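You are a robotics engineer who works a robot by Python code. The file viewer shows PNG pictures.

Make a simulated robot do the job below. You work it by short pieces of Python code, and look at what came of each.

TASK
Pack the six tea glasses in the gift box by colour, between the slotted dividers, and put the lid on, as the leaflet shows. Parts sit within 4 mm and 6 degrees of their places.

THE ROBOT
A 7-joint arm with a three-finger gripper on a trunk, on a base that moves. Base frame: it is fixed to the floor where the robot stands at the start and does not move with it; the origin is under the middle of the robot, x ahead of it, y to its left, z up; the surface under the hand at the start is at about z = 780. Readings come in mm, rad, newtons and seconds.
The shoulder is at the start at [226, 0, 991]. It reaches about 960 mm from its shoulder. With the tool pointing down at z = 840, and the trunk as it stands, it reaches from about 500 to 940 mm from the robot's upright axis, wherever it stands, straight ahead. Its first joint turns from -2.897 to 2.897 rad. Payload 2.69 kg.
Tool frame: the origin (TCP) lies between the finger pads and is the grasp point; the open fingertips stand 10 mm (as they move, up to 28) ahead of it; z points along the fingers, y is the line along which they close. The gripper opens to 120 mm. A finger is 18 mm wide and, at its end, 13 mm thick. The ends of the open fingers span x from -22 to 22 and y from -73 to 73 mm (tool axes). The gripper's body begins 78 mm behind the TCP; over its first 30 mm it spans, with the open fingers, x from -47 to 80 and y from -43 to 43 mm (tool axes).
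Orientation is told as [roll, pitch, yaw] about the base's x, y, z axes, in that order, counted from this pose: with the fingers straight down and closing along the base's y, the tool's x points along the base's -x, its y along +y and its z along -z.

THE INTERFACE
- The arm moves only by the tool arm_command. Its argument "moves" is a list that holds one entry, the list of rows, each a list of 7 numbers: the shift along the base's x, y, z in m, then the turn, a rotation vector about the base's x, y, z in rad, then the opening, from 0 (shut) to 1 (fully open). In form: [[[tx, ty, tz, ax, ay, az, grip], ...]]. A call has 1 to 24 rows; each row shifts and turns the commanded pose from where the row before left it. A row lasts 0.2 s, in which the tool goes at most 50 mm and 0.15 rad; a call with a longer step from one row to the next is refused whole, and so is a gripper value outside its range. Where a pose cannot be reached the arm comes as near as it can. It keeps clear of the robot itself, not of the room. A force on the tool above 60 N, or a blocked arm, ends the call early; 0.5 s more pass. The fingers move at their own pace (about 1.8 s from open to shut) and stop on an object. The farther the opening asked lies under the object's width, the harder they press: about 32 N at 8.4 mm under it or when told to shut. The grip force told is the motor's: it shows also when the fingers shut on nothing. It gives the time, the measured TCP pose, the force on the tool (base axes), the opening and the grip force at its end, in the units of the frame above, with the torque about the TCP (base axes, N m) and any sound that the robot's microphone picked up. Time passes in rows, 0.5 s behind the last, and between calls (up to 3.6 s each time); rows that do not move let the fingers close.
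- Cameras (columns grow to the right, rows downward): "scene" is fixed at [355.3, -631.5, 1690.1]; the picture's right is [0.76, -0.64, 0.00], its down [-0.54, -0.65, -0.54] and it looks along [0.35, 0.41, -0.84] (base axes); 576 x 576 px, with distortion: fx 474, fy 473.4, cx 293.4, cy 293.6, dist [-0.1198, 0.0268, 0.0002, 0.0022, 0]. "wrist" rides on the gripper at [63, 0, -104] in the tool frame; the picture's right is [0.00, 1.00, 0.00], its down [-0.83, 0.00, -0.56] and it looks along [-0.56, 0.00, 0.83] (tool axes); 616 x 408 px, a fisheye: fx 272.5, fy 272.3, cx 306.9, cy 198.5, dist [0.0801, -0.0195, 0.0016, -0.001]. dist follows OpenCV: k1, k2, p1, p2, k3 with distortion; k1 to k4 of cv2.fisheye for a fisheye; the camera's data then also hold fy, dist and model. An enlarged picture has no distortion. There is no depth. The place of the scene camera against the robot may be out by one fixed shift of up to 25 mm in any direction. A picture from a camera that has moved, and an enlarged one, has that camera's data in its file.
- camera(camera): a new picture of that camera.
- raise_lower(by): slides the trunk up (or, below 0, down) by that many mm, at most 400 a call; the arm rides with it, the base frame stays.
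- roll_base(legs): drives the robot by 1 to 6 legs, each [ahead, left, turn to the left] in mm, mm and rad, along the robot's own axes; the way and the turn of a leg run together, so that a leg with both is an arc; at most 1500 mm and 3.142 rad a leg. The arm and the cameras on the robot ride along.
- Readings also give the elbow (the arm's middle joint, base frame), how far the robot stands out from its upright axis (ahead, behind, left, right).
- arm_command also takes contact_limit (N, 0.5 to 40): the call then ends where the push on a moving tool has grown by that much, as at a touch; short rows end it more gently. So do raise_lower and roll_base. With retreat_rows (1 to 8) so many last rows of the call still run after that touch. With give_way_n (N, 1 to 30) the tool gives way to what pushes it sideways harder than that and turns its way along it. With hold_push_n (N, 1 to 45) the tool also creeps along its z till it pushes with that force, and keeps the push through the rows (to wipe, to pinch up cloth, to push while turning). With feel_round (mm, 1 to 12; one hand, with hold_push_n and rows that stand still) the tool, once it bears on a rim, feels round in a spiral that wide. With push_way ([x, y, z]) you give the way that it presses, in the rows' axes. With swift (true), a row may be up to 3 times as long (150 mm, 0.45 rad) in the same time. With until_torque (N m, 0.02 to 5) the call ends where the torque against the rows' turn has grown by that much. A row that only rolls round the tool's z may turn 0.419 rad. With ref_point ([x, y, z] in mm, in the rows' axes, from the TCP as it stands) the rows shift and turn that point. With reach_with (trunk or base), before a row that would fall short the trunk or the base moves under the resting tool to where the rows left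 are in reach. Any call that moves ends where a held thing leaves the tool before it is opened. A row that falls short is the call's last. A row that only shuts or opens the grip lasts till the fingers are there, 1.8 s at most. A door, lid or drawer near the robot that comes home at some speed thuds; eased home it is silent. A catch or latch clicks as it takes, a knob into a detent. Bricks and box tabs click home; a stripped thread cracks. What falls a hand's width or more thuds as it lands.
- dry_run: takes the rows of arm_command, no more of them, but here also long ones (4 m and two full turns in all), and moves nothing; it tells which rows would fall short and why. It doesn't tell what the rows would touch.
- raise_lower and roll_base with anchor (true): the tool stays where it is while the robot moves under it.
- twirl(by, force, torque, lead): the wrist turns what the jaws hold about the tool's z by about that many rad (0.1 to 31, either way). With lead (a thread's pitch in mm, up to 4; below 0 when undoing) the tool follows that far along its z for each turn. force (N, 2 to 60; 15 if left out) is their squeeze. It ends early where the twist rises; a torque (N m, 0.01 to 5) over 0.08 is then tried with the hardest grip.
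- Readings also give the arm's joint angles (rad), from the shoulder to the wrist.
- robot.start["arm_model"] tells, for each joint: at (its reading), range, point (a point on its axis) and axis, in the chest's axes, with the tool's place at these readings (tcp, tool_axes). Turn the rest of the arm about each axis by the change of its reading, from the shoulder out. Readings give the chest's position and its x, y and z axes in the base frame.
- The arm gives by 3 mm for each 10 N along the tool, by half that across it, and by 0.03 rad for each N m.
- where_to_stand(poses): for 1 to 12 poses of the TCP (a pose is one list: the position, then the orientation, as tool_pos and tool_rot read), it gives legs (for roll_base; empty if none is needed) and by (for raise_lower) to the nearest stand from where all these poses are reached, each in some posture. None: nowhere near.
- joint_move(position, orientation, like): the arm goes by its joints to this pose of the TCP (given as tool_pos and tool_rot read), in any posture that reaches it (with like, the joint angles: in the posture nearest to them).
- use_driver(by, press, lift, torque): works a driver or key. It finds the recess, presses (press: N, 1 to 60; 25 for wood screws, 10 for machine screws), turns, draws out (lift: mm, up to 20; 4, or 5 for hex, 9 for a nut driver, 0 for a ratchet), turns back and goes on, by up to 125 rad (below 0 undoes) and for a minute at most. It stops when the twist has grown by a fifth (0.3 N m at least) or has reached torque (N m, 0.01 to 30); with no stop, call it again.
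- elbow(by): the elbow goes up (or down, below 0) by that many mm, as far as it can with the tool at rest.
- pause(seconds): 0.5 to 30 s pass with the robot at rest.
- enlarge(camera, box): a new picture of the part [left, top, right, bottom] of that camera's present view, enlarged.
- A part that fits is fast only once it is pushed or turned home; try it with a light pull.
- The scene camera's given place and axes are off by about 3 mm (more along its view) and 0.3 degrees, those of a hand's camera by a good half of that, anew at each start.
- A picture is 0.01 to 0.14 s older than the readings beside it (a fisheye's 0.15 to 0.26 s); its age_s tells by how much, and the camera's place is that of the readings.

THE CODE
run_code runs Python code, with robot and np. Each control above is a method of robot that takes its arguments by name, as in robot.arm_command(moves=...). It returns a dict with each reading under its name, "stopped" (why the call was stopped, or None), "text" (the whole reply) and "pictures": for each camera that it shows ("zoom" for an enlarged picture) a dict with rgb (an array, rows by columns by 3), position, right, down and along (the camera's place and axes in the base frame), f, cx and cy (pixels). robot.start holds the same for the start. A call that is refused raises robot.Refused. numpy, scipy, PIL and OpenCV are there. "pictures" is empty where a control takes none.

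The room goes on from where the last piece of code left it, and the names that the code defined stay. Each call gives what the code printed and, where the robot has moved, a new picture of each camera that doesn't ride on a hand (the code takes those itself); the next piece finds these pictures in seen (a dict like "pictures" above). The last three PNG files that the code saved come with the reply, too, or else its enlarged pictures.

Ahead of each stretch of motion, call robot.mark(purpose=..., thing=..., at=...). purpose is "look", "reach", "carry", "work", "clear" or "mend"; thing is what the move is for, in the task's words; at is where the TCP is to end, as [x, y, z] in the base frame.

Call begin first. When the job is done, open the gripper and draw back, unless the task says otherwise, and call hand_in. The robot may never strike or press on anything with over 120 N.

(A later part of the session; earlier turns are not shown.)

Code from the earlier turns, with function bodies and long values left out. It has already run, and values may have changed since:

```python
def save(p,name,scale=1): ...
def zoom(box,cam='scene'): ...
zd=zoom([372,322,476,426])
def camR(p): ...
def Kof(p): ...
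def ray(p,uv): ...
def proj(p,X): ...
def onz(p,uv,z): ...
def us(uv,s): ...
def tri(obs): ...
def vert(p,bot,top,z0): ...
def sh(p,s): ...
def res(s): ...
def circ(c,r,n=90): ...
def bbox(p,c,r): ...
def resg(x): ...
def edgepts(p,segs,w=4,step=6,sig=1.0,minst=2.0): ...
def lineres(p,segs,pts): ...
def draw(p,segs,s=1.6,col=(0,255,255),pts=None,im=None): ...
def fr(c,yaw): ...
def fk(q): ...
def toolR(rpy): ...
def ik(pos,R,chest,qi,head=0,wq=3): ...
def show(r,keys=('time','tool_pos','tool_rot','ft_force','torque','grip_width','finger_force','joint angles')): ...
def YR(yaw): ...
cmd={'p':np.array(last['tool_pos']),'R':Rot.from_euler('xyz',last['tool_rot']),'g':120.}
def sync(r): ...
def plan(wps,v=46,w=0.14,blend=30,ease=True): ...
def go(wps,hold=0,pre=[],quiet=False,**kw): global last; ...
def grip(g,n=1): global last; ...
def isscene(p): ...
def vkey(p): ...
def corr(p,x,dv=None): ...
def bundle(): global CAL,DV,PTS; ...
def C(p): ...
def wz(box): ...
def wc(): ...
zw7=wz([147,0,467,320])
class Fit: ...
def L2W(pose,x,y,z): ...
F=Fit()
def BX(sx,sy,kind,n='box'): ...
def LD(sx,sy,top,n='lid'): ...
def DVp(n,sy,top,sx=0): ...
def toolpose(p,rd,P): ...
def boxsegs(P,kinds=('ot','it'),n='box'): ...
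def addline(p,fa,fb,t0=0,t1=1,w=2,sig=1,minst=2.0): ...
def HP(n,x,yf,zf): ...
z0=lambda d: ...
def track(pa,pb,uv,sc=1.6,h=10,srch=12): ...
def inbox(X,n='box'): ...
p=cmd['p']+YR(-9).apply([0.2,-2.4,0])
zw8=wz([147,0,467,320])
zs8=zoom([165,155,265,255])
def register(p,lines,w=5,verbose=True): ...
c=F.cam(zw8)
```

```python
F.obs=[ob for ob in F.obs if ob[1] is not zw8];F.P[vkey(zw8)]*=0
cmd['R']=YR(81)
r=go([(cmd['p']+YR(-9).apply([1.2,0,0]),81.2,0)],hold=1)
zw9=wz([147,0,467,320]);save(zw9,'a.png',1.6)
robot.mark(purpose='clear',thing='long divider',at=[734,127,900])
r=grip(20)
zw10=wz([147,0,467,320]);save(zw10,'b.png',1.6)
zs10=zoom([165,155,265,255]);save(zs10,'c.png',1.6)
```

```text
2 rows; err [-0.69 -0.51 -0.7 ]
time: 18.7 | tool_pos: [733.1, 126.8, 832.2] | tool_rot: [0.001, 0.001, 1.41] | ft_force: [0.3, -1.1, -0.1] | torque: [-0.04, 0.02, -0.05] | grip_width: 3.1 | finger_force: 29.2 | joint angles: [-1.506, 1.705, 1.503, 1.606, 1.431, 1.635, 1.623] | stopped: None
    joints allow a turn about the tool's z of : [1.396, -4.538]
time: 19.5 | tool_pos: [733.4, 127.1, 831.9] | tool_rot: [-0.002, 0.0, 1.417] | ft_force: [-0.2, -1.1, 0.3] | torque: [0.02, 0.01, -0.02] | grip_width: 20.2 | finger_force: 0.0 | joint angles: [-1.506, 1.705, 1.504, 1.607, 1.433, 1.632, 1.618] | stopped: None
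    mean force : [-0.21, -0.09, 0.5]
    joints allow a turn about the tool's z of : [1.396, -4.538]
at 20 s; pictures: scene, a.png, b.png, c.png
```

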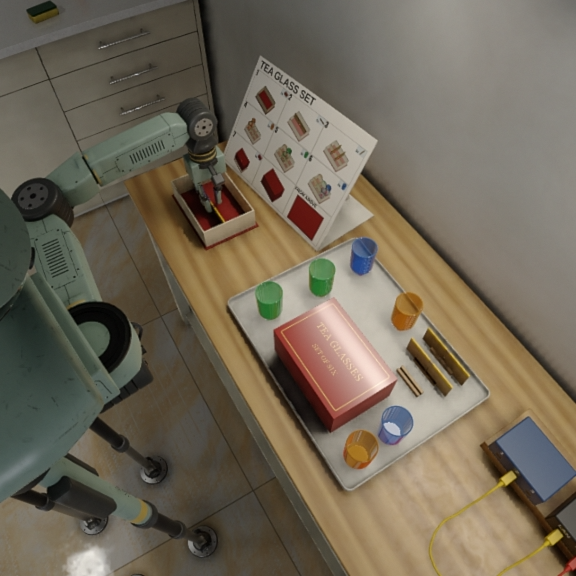

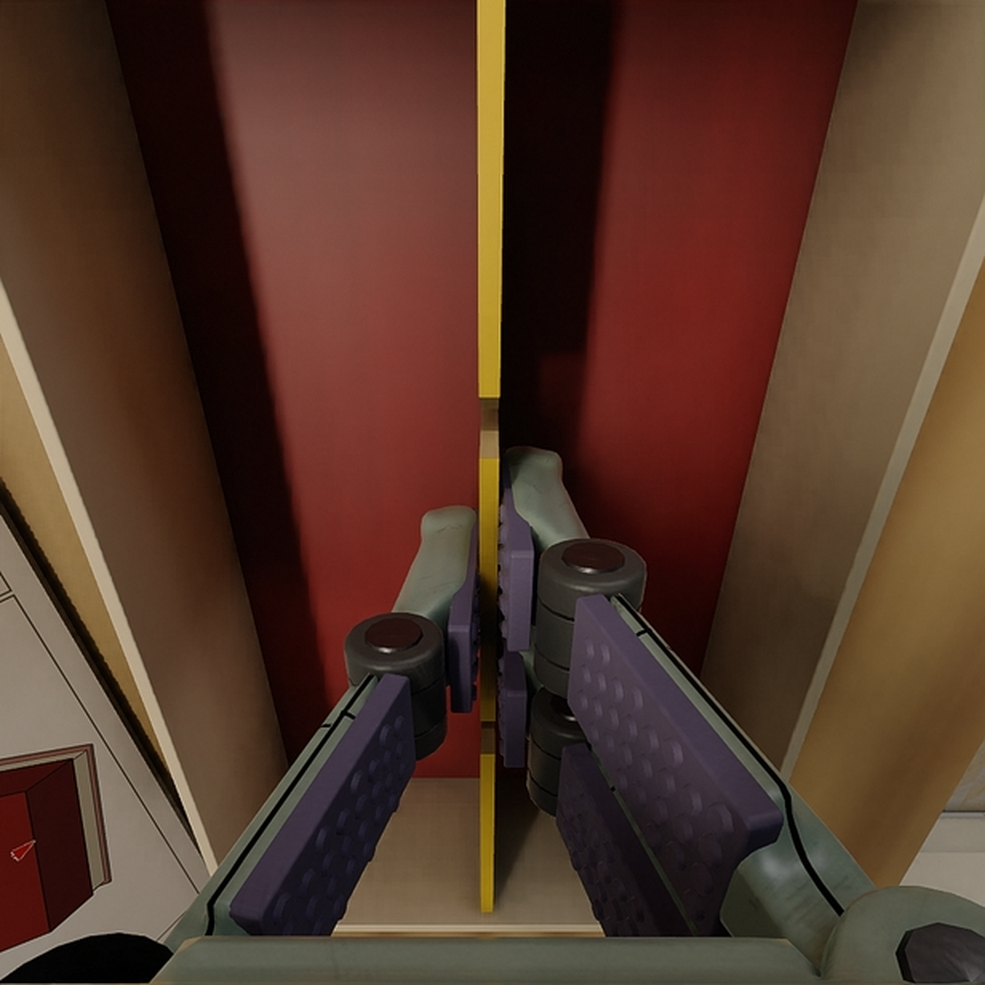

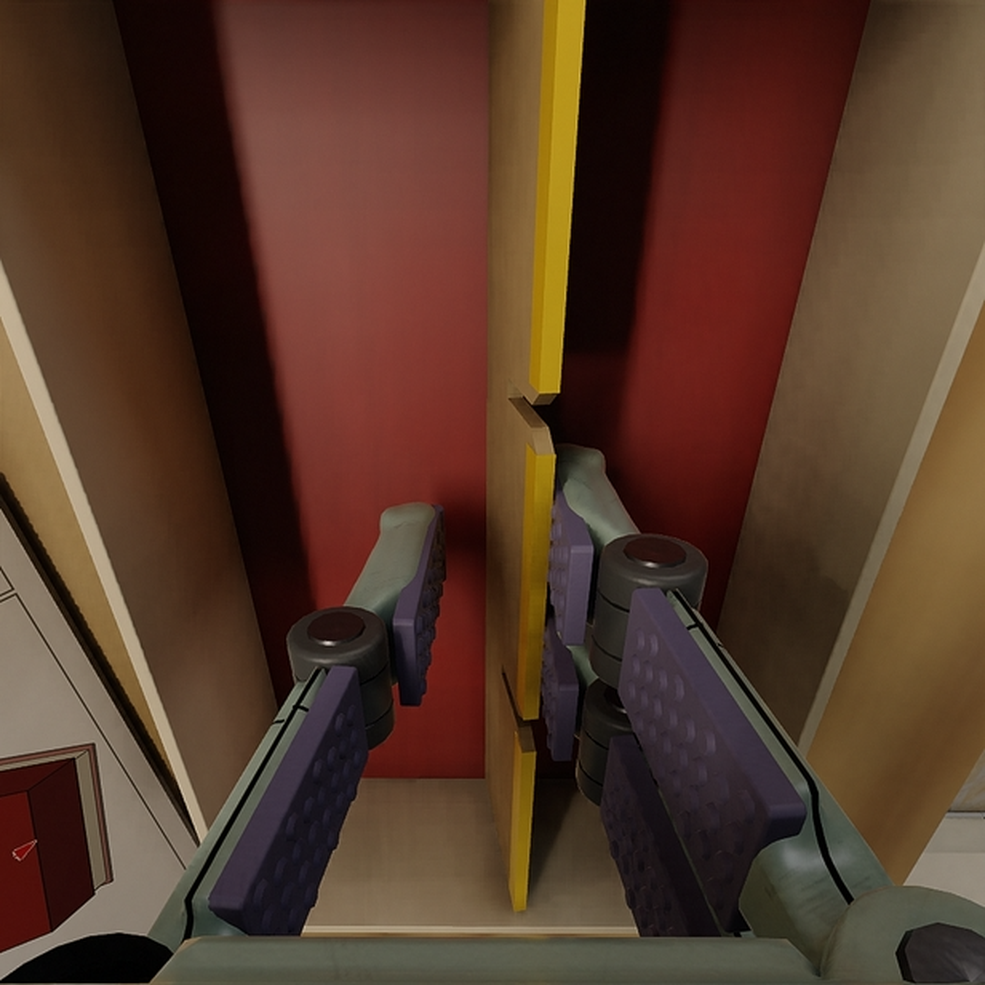

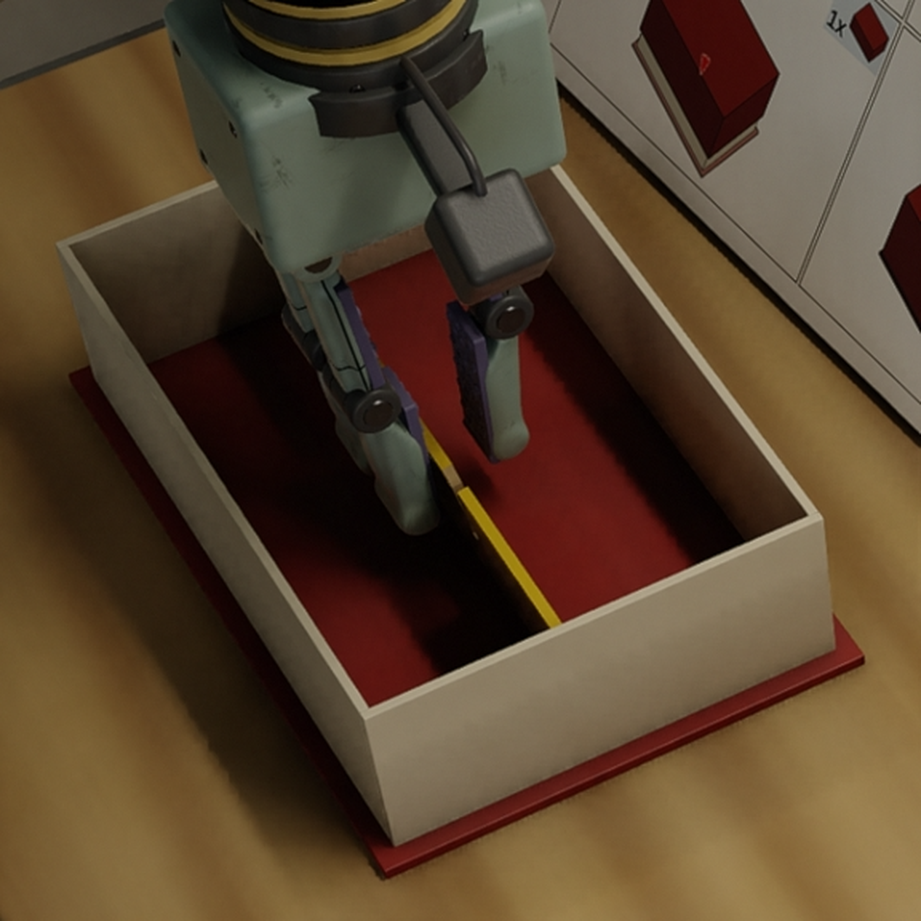

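```python
zd2=zoom([372,322,476,426])
for u in ([704,576],[637,657],[853,479],[783,563],[341,138],[487,52],[393,655]): print(u,track(zd,zd2,u))
robot.mark(purpose='mend',thing='long divider',at=[733.6,127,832.5])
r=robot.arm_command(moves=[[[0,0,0,0,0,0,g/120] for g in (13,6.2,6.2,6.2)]]);show(r);last=r;cmd['g']=6.2
zw10=wz([147,0,467,320]);save(zw10,'b.png',1.6)
save(zd2,'c.png',1.6)
```

```text
[704, 576] (array([ 2. , -1.6]), np.float32(0.99100614))
[637, 657] (array([ 2. , -1.6]), np.float32(0.9963974))
[853, 479] (array([ 2. , -1.6]), np.float32(0.9957956))
[783, 563] (array([ 1.6, -1.6]), np.float32(0.9982016))
[341, 138] (array([ 1.6, -1.2]), np.float32(0.99429643))
[487, 52] (array([ 1.6, -1.6]), np.float32(0.997087))
[393, 655] (array([ 13.2, -19.2]), np.float32(0.35387903))
time: 20.9 | tool_pos: [733.4, 127.1, 831.9] | tool_rot: [-0.002, 0.0, 1.417] | ft_force: [-0.5, -0.2, 0.6] | torque: [-0.02, 0.0, 0.03] | grip_width: 6.0 | finger_force: 0.1 | joint angles: [-1.506, 1.705, 1.503, 1.607, 1.433, 1.632, 1.618] | stopped: None
    mean force : [-0.02, -0.17, 0.08]
    joints allow a turn about the tool's z of : [1.396, -4.538]
at 21 s; pictures: scene, b.png, c.png
```

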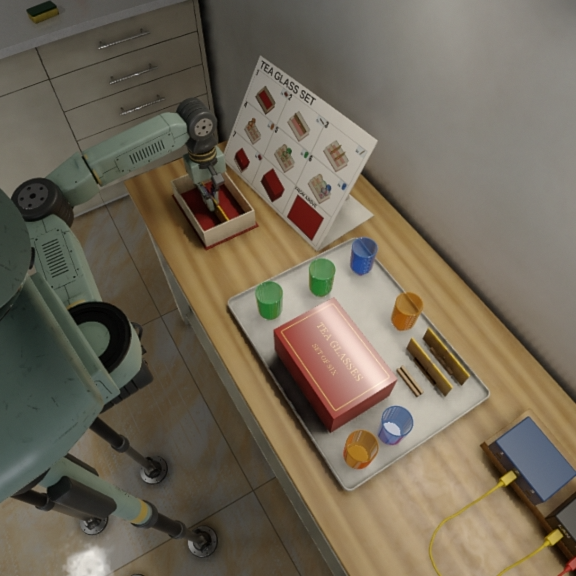

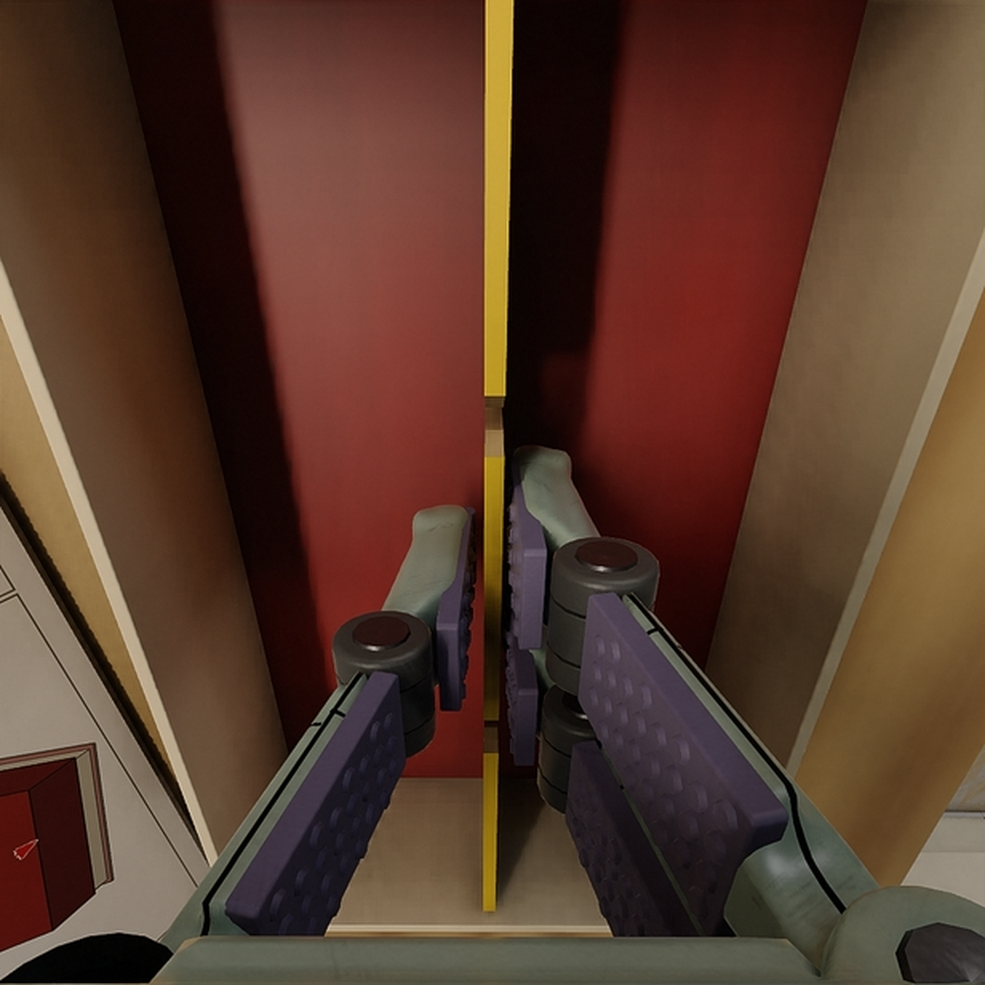

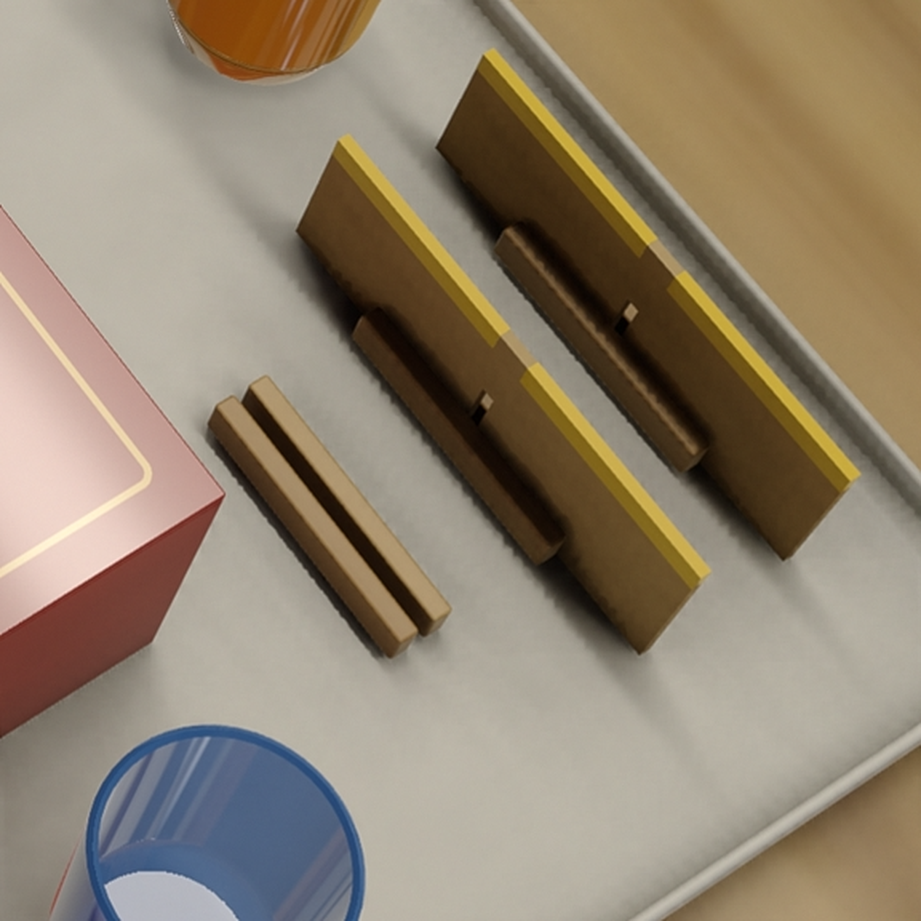

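```python
robot.mark(purpose='clear',thing='long divider',at=[733.6,127,900])
r=robot.arm_command(moves=[[[0,0,0,0,0,0,g/120] for g in (13,22)]]);show(r);last=r;cmd['g']=22
zw11=wz([147,0,467,320]);save(zw11,'b.png',1.6)
```

```text
time: 22.1 | tool_pos: [733.4, 127.1, 831.9] | tool_rot: [-0.002, 0.0, 1.417] | ft_force: [0.3, -0.5, -0.2] | torque: [0.0, 0.03, 0.01] | grip_width: 22.0 | finger_force: 0.1 | joint angles: [-1.506, 1.705, 1.503, 1.607, 1.433, 1.632, 1.618] | stopped: None
    mean force : [-0.12, -0.01, 0.06]
    joints allow a turn about the tool's z of : [1.396, -4.538]
at 22 s; pictures: scene, b.png
```

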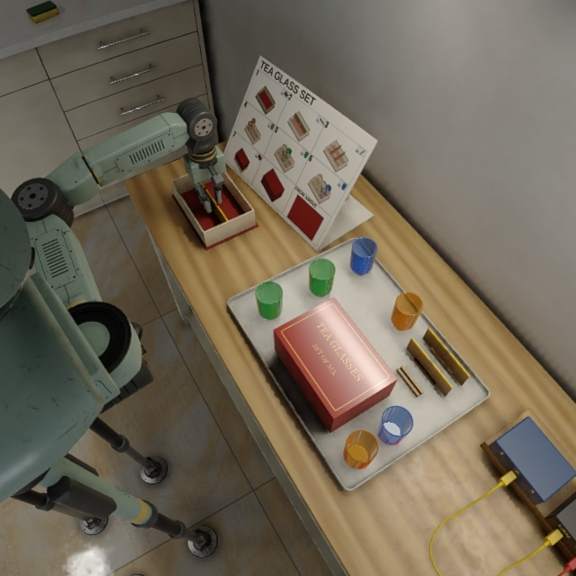

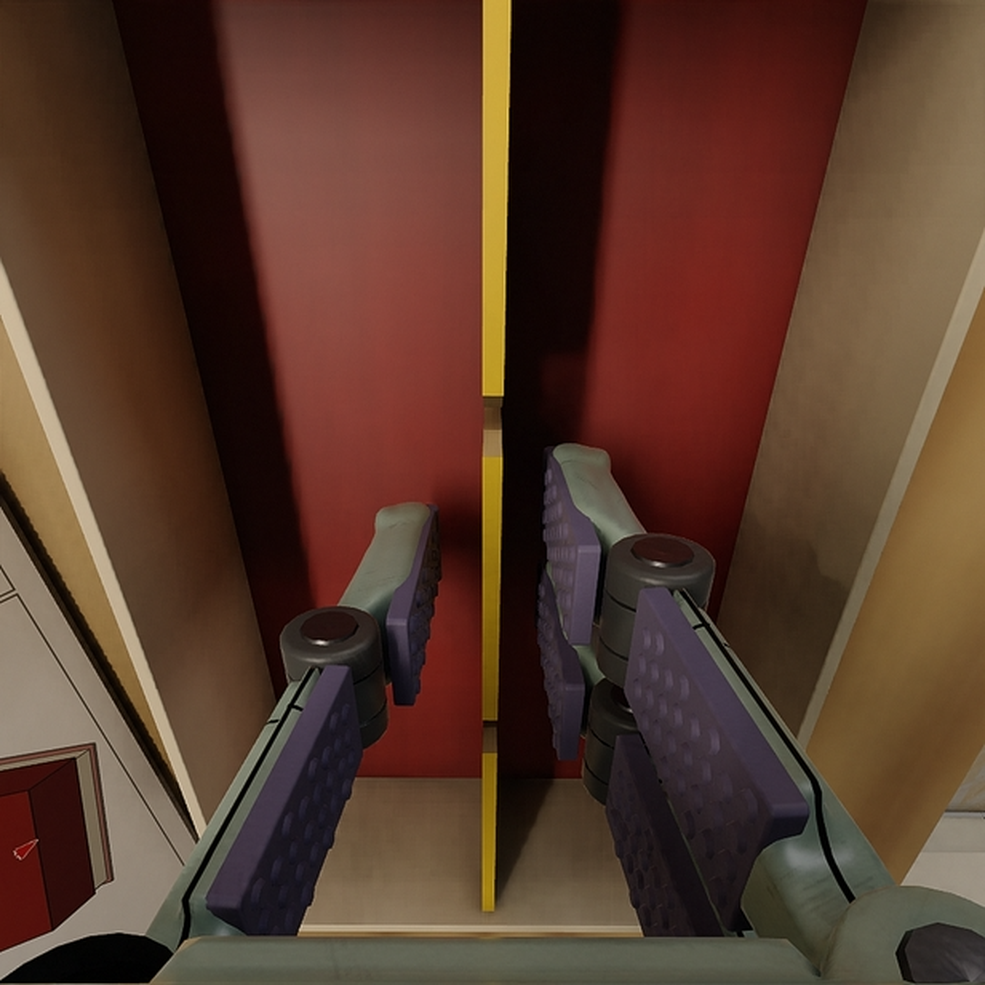

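```python
cmd['p']=np.array([733.5,127.1,832.4])
tS1=L2W(F.P['S1'],0.6,30,833.5);print(tS1)
robot.mark(purpose='reach',thing='first short divider',at=list(tS1))
p=cmd['p'].copy()
wps=[(p+[0,0,36],None,22,22),(p+[0,0,105],None,22),(tS1+[0,0,104],81,22),(tS1+[0,0,35],81,22,30),(tS1,81,20,16)]
r=go(wps,blend=[0,35,35,0],hold=1)
zw12=wz([147,0,467,320]);save(zw12,'a.png',1.6)
zs12=zoom([165,155,265,255]);save(zs12,'b.png',1.6)
```

```text
[ 818.01 -497.94  833.5 ]
23 rows; err [2.79 0.34 0.7 ]
time: 26.9 | tool_pos: [820.8, -497.6, 834.2] | tool_rot: [-0.002, 0.0, 1.417] | ft_force: [-0.1, -0.3, -0.6] | torque: [-0.03, -0.01, -0.01] | grip_width: 22.0 | finger_force: 0.1 | joint angles: [-0.241, 1.822, 1.642, 1.475, 1.314, 1.527, 0.508] | stopped: None
    joints allow a turn about the tool's z of : [2.443, -3.665]
at 27 s; pictures: scene, a.png, b.png
```

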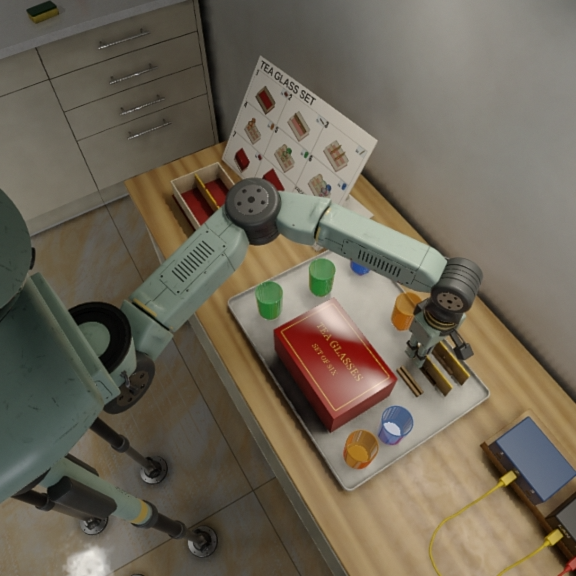

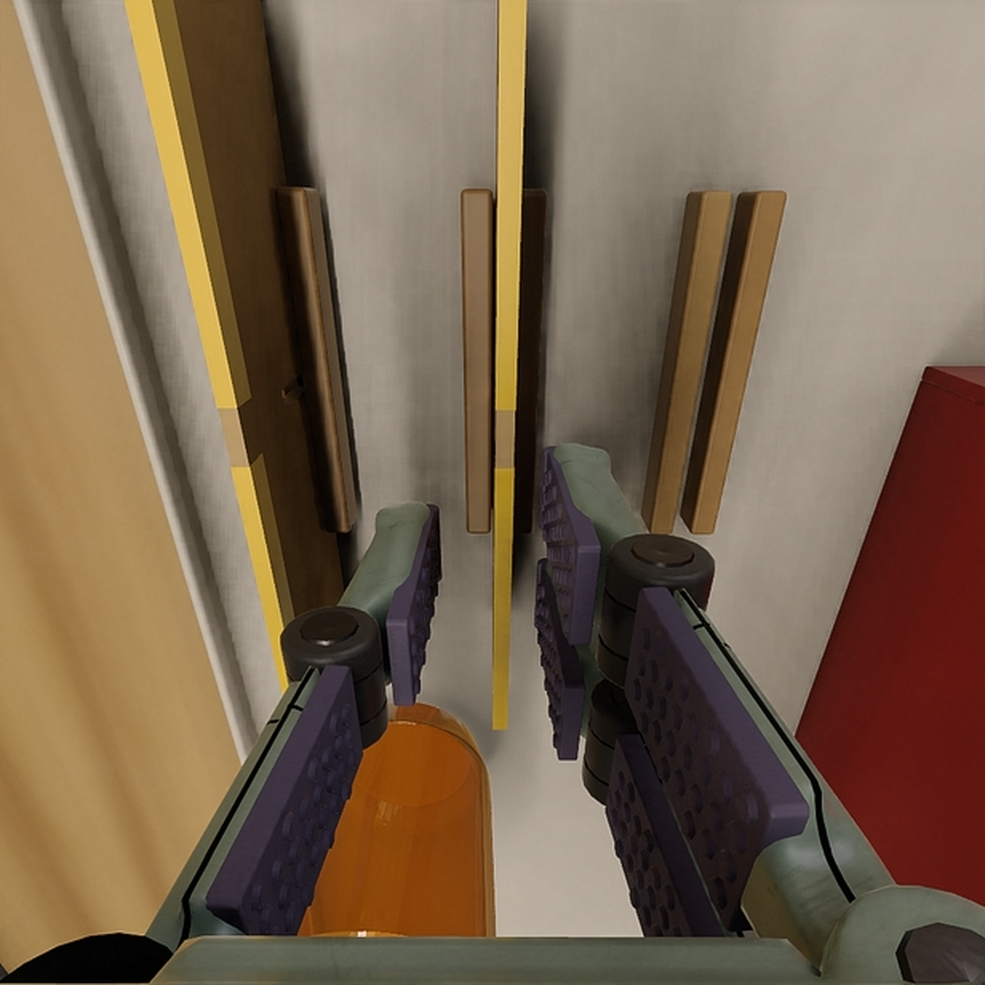

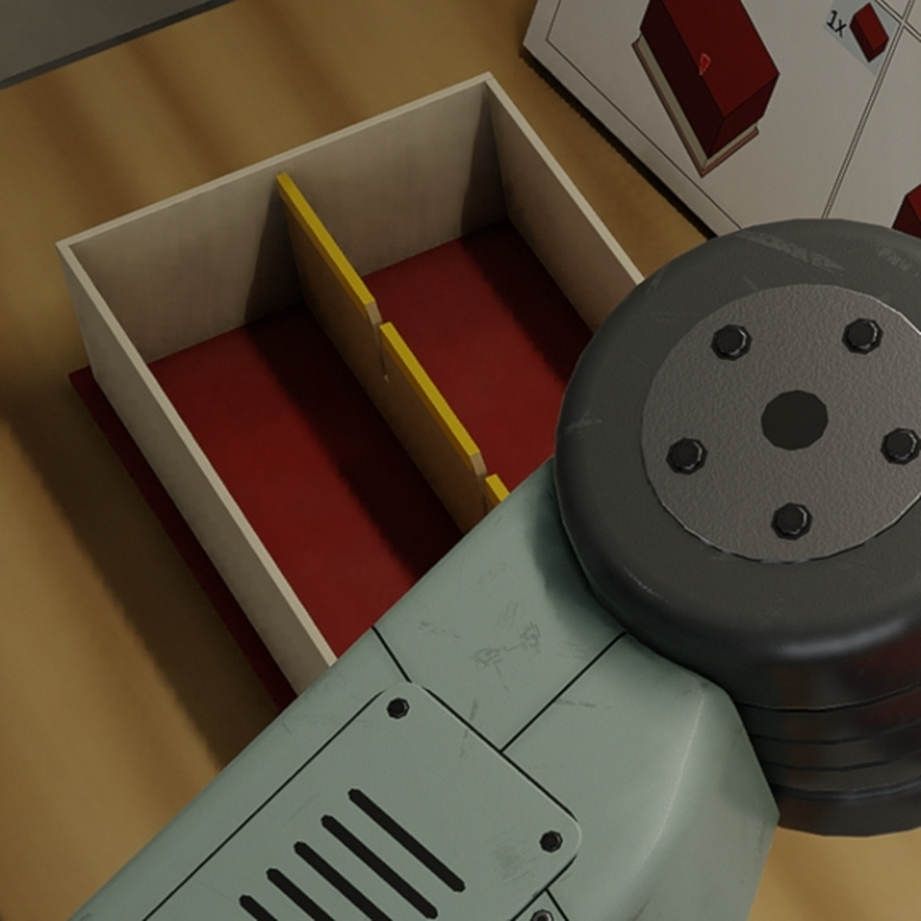

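```python
cmd['p']=np.array(last['tool_pos'])
r=go([(cmd['p']+YR(-9).apply([-2.5,0,-.5]),None,10)],hold=1)
r=grip(0); gS1=r
zw13=wz([147,0,467,320]);save(zw13,'a.png',1.6)
```

```text
2 rows; err [-1.43 -1.59  0.  ]
time: 27.5 | tool_pos: [816.9, -498.8, 833.7] | tool_rot: [-0.003, 0.0, 1.417] | ft_force: [0.4, 0.2, 0.2] | torque: [0.01, 0.01, 0.0] | grip_width: 9.9 | finger_force: 0.0 | joint angles: [-0.244, 1.822, 1.641, 1.485, 1.316, 1.524, 0.503] | stopped: None
    joints allow a turn about the tool's z of : [2.443, -3.665]
time: 28.5 | tool_pos: [816.9, -498.8, 833.7] | tool_rot: [-0.003, 0.0, 1.417] | ft_force: [-0.3, 0.0, -0.8] | torque: [0.01, -0.02, -0.02] | grip_width: 3.2 | finger_force: 29.4 | joint angles: [-0.244, 1.822, 1.641, 1.485, 1.316, 1.524, 0.503] | stopped: None
    mean force : [0.17, 0.08, 0.1]
    joints allow a turn about the tool's z of : [2.443, -3.665]
at 29 s; pictures: scene, a.png
```

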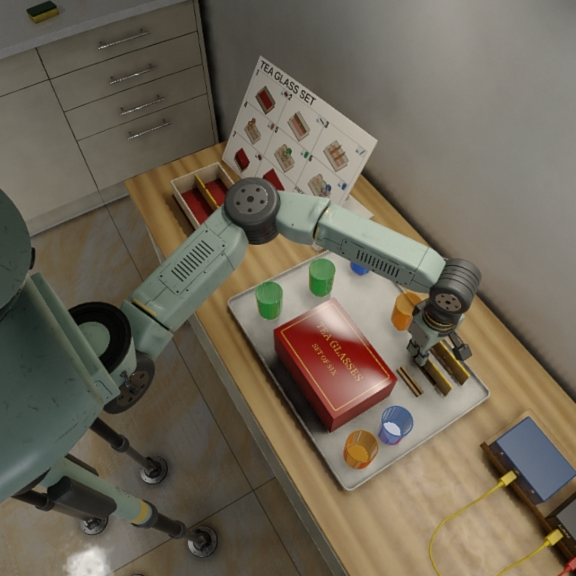

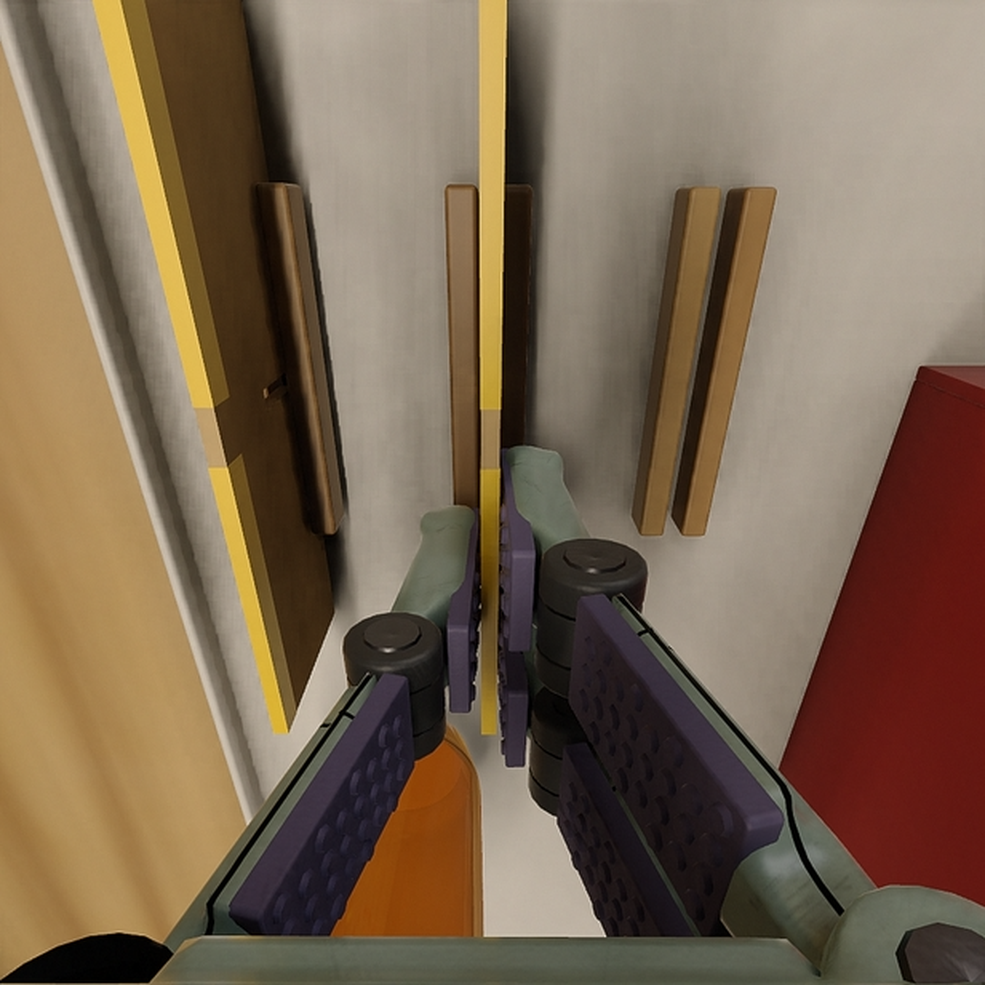

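```python
def intool(p,rd,X): return toolR(rd['tool_rot']).T@(np.array(X)-np.array(rd['tool_pos']))
def wtool(p):
    """the wrist picture's camera, in the tool frame"""
    q=dict(p);R=np.array([[0.0042,1,0.0005],[-0.8304,0.0038,-0.5572],[-0.5572,0.0019,0.8304]]);u,s_,vt=np.linalg.svd(R);R=u@vt
    q['position']=np.array([63.5,-0.3,-103.8]);q['right'],q['down'],q['along']=R;return corr(q,F.P['cal'])
print('long in tool',onz(wtool(zw7),us([[490,398],[489.5,459],[488.5,721],[488.5,754.5],[488,911]],1.6),-1.0))
X=onz(wtool(zw13),us([[490.5,409],[490,469],[489,734]],1.6),-0.7);print('short in tool',X)
off=X[:2,0].mean();print(off)
cmd['p']=np.array([817.3,-498.3,833.7])
tP=L2W(F.P['box'],-off-.3,33.5,833.3);print(tP)
robot.mark(purpose='carry',thing='first short divider',at=list(tP))
p=cmd['p'].copy()
wps=[(p+[0,0,28],None,0,22),(p+[0,0,125],None,0),(tP+[0,0,125],171,0),(tP+[0,0,61],171,0,22)]
rows,_=plan(wps,blend=[0,30,30]); print(len(rows),robot.dry_run(moves=[rows[:24]])['text'])
r=go(wps,blend=[0,30,30],hold=2)
zw14=wz([147,0,467,320]);save(zw14,'a.png',1.6)
zs14=zoom([165,155,265,255]);save(zs14,'b.png',1.6)
```

```text
long in tool [[ 37.91   0.11  -1.  ]
 [ 28.23   0.07  -1.  ]
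 [-28.97   0.08  -1.  ]
 [-38.9    0.11  -1.  ]
 [-98.5    0.16  -1.  ]]
short in tool [[ 36.16   0.2   -0.7 ]
 [ 26.44   0.16  -0.7 ]
 [-33.01   0.2   -0.7 ]]
31.296382404472602
[708.99 165.41 833.3 ]
22 every row is in reach
24 rows; err [-1.29  0.19  0.3 ]
time: 33.6 | tool_pos: [707.7, 165.6, 894.6] | tool_rot: [-0.005, -0.003, 2.986] | ft_force: [-0.8, -0.1, 0.5] | torque: [-0.05, -0.02, -0.02] | grip_width: 3.2 | finger_force: 29.5 | joint angles: [-1.566, 1.836, 1.489, 1.527, 1.314, 1.665, 0.175] | stopped: None
    mean force : [0.09, -0.06, -0.11]
    joints allow a turn about the tool's z of : [2.793, -1.745]
at 34 s; pictures: scene, a.png, b.png
```

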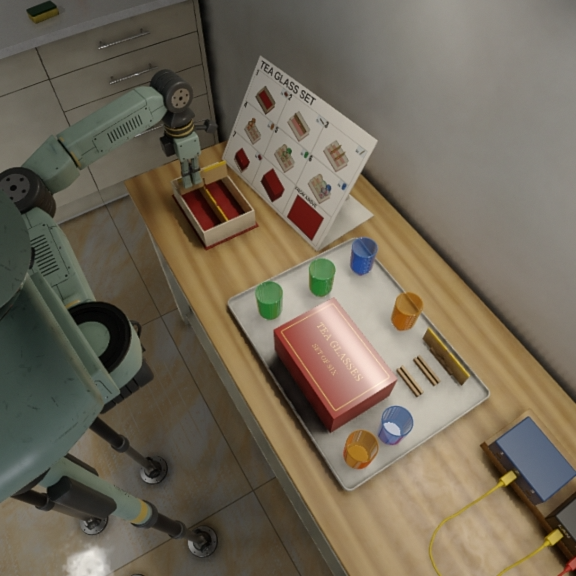

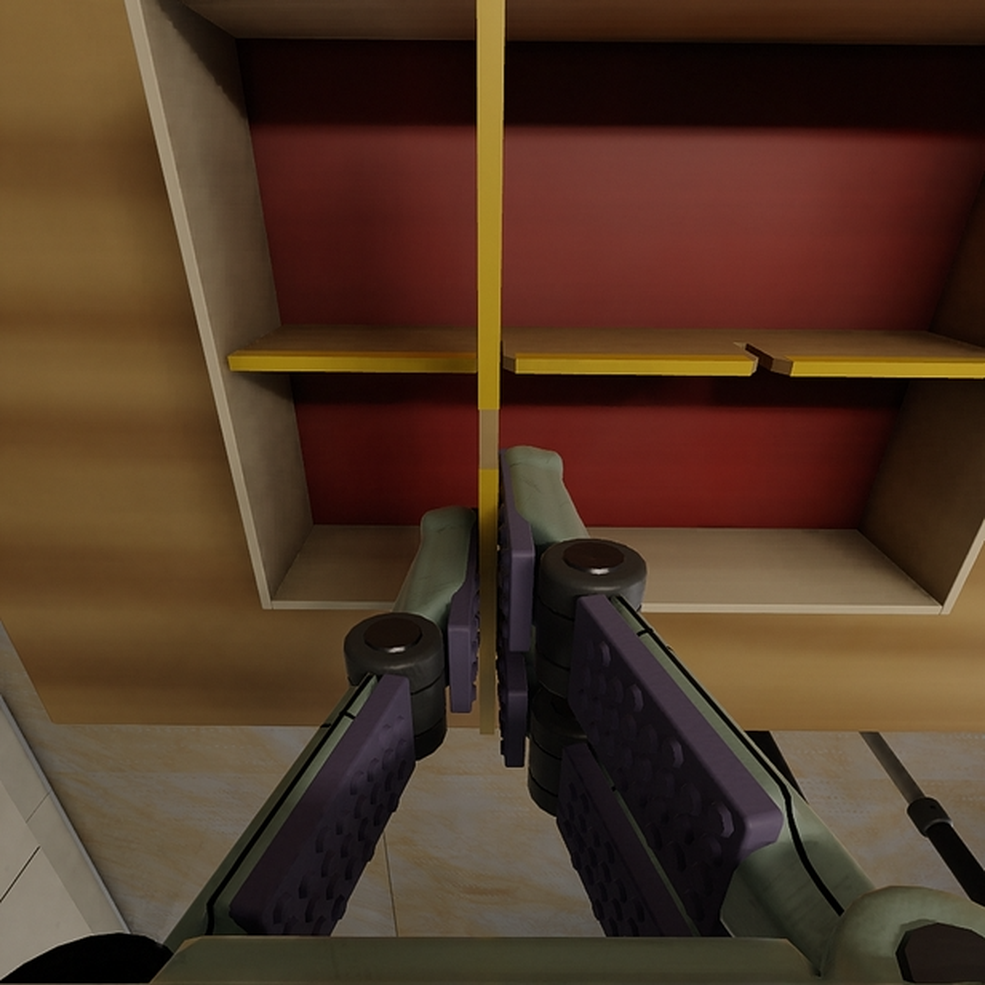

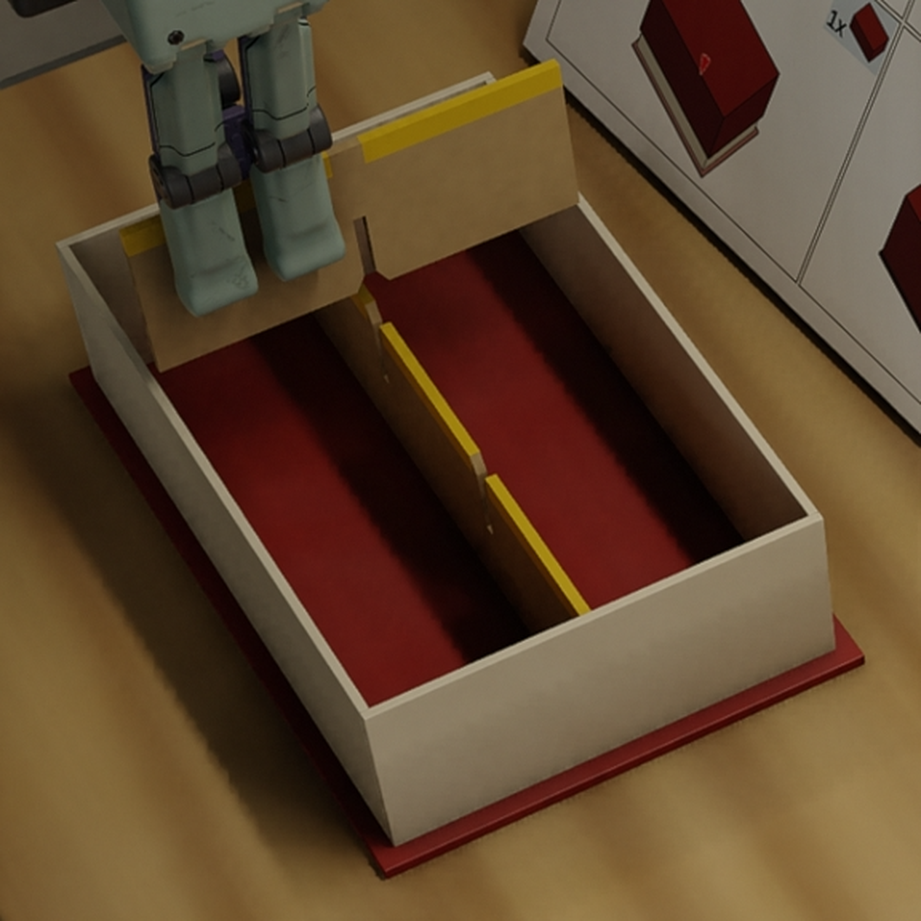

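```python
for u,fn in (([262,609],BX(-1,1,'ot')),([271.5,601],BX(-1,1,'it')),([949,614],BX(-1,-1,'ot')),([942,607],BX(-1,-1,'it')),([314,524],BX(-1,1,'ib')),([859,530],BX(-1,-1,'ib')),([236,38],BX(1,1,'ib'))): F.pt(zw14,u,fn)
F.par('LB',[734.8,127.4,-9])
def LBp(yf,x=0): return lambda P:L2W(P['LB'],x,yf(P['dd']),P['bd'][3]+P['dd'][2])
F.pt(zw14,[229.5,366.5],LBp(lambda d:d[0]));F.pt(zw14,[515.5,369.5],LBp(lambda d:d[3]-d[4]));F.pt(zw14,[752,371],LBp(lambda d:-d[3]+d[4]));F.pt(zw14,[791,371.5],LBp(lambda d:-d[3]-d[4]))
F.pt(zs12,[282,175],LBp(lambda d:d[0]));F.pt(zs12,[386,324.5],LBp(lambda d:d[3]-d[4]));F.pt(zs12,[491,477],LBp(lambda d:-d[3]-d[4]))
F.par('H1',[738.5,160.7,895,81,0,0],[9,9,9,3,.4,.4])
F.pt(zw14,[489,409.5],HP('H1',0,lambda d:-d[4],z0));F.pt(zw14,[489,469],HP('H1',0,lambda d:d[4],z0));F.pt(zw14,[487.5,734],HP('H1',0,lambda d:d[1],z0))
F.pt(zs14,[160,371],HP('H1',-1.5,lambda d:d[1],lambda d:-d[2]));F.pt(zs14,[579,203],HP('H1',-1.5,lambda d:-d[1],lambda d:-d[2]));F.pt(zs14,[555,59],HP('H1',1.5,lambda d:-d[1],z0));F.pt(zs14,[120,229],HP('H1',1.5,lambda d:d[1],z0))
for k in F.prior:
    if not isinstance(k,str) and F.prior[k][1][0]==.5: F.prior[k]=(np.zeros(6),np.array([.6,.6,.6,2,2,2]))
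F.solve(verbose=['cal','box','bd','dd','LB','H1','S2','lid','ld',vkey(zw14)])
print('long',inbox([*F.P['LB'][:2],0]),'short bottom ends',inbox(HP('H1',0,lambda d:d[1],lambda d:-d[2])(F.P)),inbox(HP('H1',0,lambda d:-d[1],lambda d:-d[2])(F.P)))
```

```text
cost 47.4 n 404 outliers []
cal [ -5.68 -11.75   6.12   3.01   3.26   0.32   0.47   0.24   0.27   0.74  -3.57   0.88] +- [1.48 1.4  2.02 1.   1.15 1.48 0.55 0.95 1.26 1.5  1.52 1.57]
box [734.66 127.53  -8.94] +- [0.53 0.53 0.09]
bd [ 65.39  98.74   2.81 784.02 837.68  73.9  108.08] +- [0.12 0.18 0.08 1.59 1.57 0.21 0.3 ]
lid [ 660.36 -399.45   -8.44] +- [0.66 0.69 0.1 ]
ld [ 72.07 105.5  784.23 873.98] +- [0.17 0.22 1.63 1.57]
S2 [ 857.11 -534.51   -8.96] +- [0.89 0.91 0.16]
dd [97.63 64.28 49.89 33.44  4.85  1.32] +- [0.22 0.14 0.25 0.12 0.07 0.24]
view [ 0.24 -0.07  0.13 -0.88  0.16  0.02] +- [0.55 0.54 0.5  1.67 1.68 1.36]
LB [733.6  127.59  -9.02] +- [0.55 0.53 0.17]
H1 [740.09 161.77 894.12  81.1    0.38  -0.14] +- [0.56 0.55 1.56 0.21 0.19 0.34]
long [-1.06 -0.11  0.  ] short bottom ends [-64.57  34.74 844.66] [ 63.98  34.84 843.8 ]
at 34 s; pictures: none, as the robot has not moved
```

```python
cmd['p']=np.array([708.6,166.2,894.2])
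p=cmd['p']+YR(-9).apply([0.1,-1.4,0])
r=go([(p+[0,0,-2],None,0,2),(p+[0,0,-14],None,0,3),(p+[0,0,-55],None,0,5),(p+[0,0,-63],None,0,2)],blend=0,ease=False,contact_limit=4)
zw15=wz([147,0,467,320]);save(zw15,'a.png',1.6)
zs15=zoom([165,155,265,255]);save(zs15,'b.png',1.6)
```

```text
18 rows; err [0.32 0.9  1.8 ]
time: 37.5 | tool_pos: [708.8, 165.7, 833.0] | tool_rot: [-0.004, -0.001, 2.984] | ft_force: [-2.3, -0.8, 2.9] | torque: [-0.13, -0.15, -0.02] | grip_width: 3.2 | finger_force: 28.8 | joint angles: [-1.576, 1.761, 1.56, 1.583, 1.384, 1.578, 0.15] | stopped: None
    joints allow a turn about the tool's z of : [2.793, -3.142]
at 38 s; pictures: scene, a.png, b.png
```

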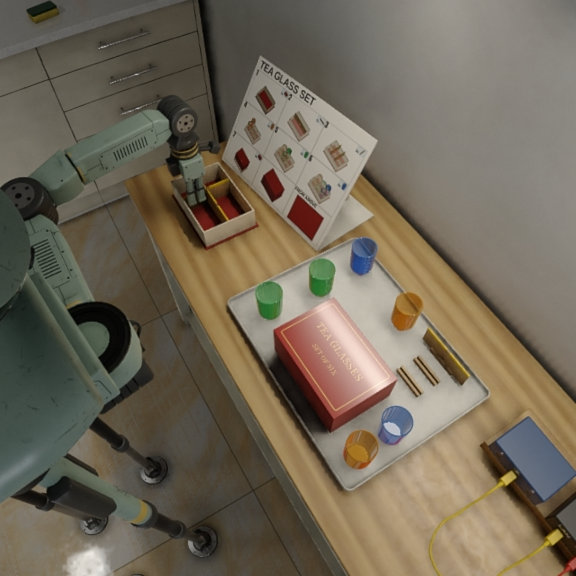

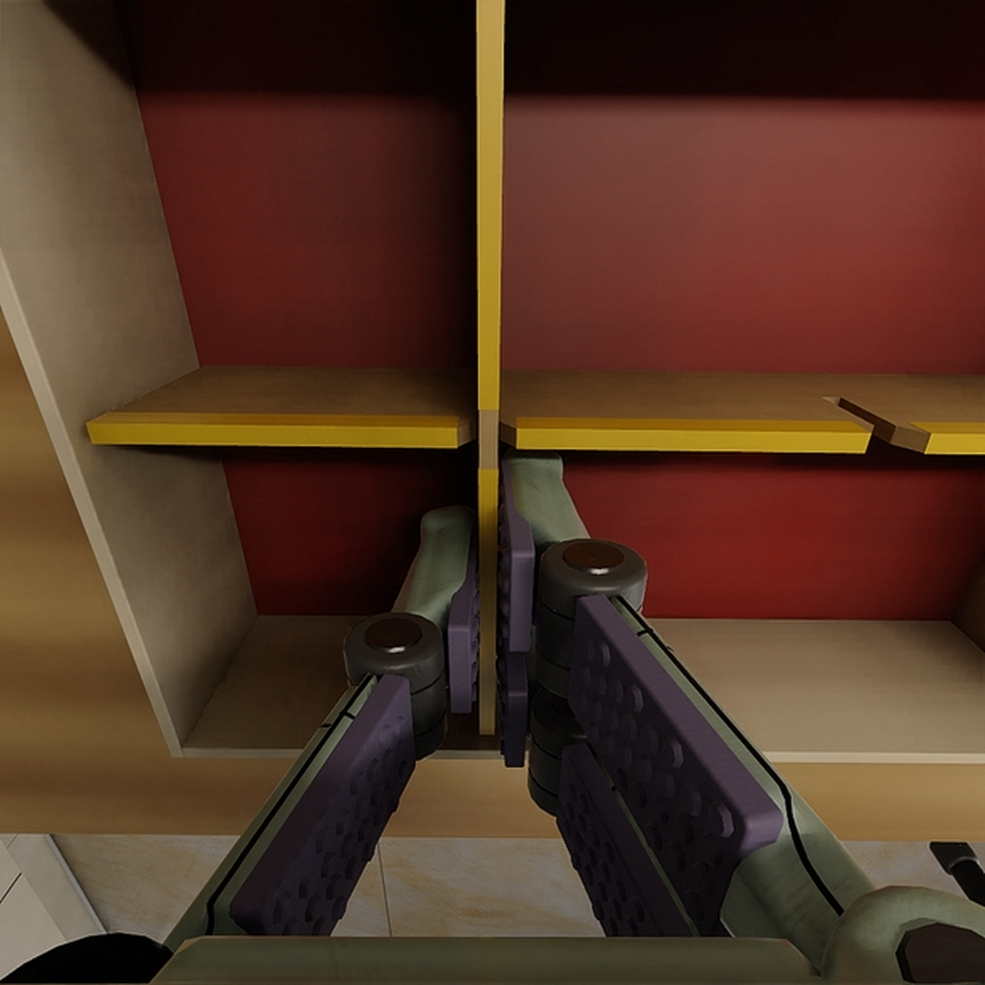

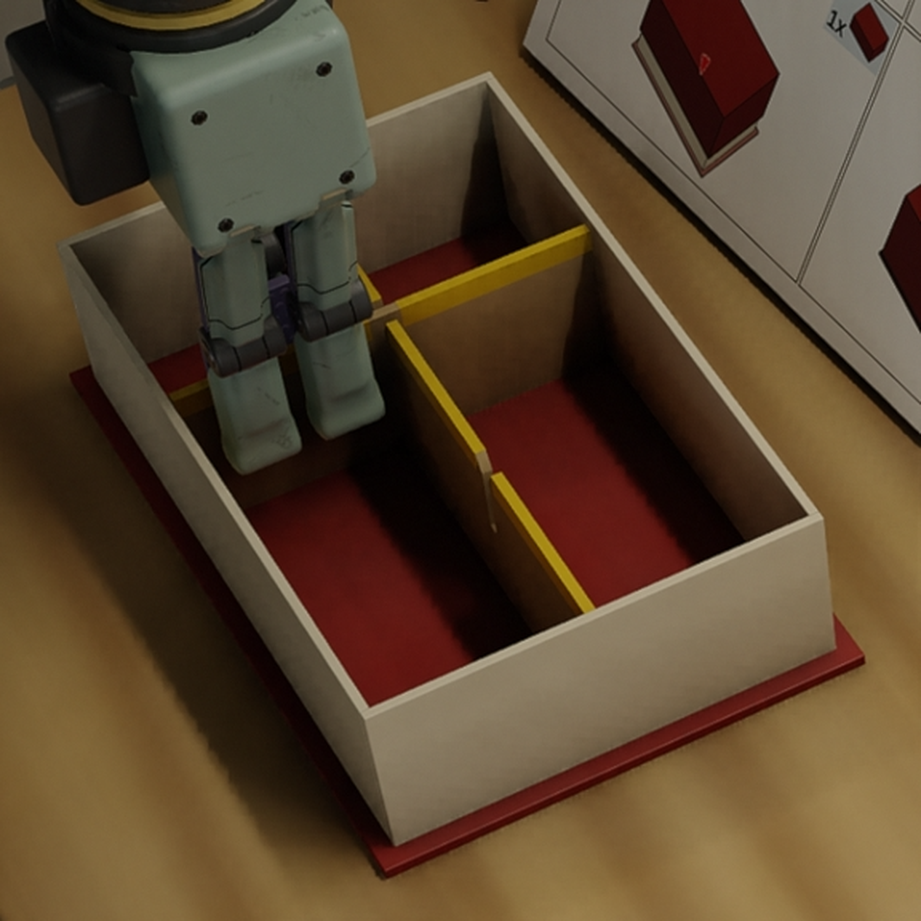

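```python
robot.mark(purpose='clear',thing='first short divider',at=[708.8,165.5,900])
tS2=L2W(F.P['S2'],0.4,31,833.5);print(tS2)
r=grip(20)
cmd['p']=np.array([708.8,165.5,831.6])
robot.mark(purpose='reach',thing='second short divider',at=list(tS2))
p=cmd['p'].copy()
wps=[(p+[0,0,38],None,22,24),(p+[0,0,100],None,22),(tS2+[0,0,104],81,22),(tS2+[0,0,30],81,22,32),(tS2,81,16,12)]
r=go(wps,blend=[0,35,35,0],v=49)
zw16=wz([147,0,467,320]);save(zw16,'a.png',1.6)
```

```text
[ 862.34 -503.95  833.5 ]
time: 38.2 | tool_pos: [710.4, 165.5, 830.6] | tool_rot: [-0.004, -0.001, 2.984] | ft_force: [1.0, 0.3, -0.8] | torque: [-0.01, 0.03, 0.01] | grip_width: 19.8 | finger_force: 0.0 | joint angles: [-1.576, 1.758, 1.562, 1.583, 1.386, 1.576, 0.15] | stopped: None
    mean force : [-0.3, -0.44, 1.73]
    joints allow a turn about the tool's z of : [2.793, -3.142]
23 rows; err [ 0.36 -0.95  0.5 ]
time: 43.2 | tool_pos: [862.7, -504.9, 834.0] | tool_rot: [0.002, -0.002, 1.414] | ft_force: [-0.4, -0.7, 0.6] | torque: [0.02, -0.01, 0.03] | grip_width: 17.2 | finger_force: 0.1 | joint angles: [-0.166, 1.765, 1.618, 1.276, 1.372, 1.583, 0.62] | stopped: None
    joints allow a turn about the tool's z of : [2.269, -3.84]
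at 43 s; pictures: scene, a.png
```

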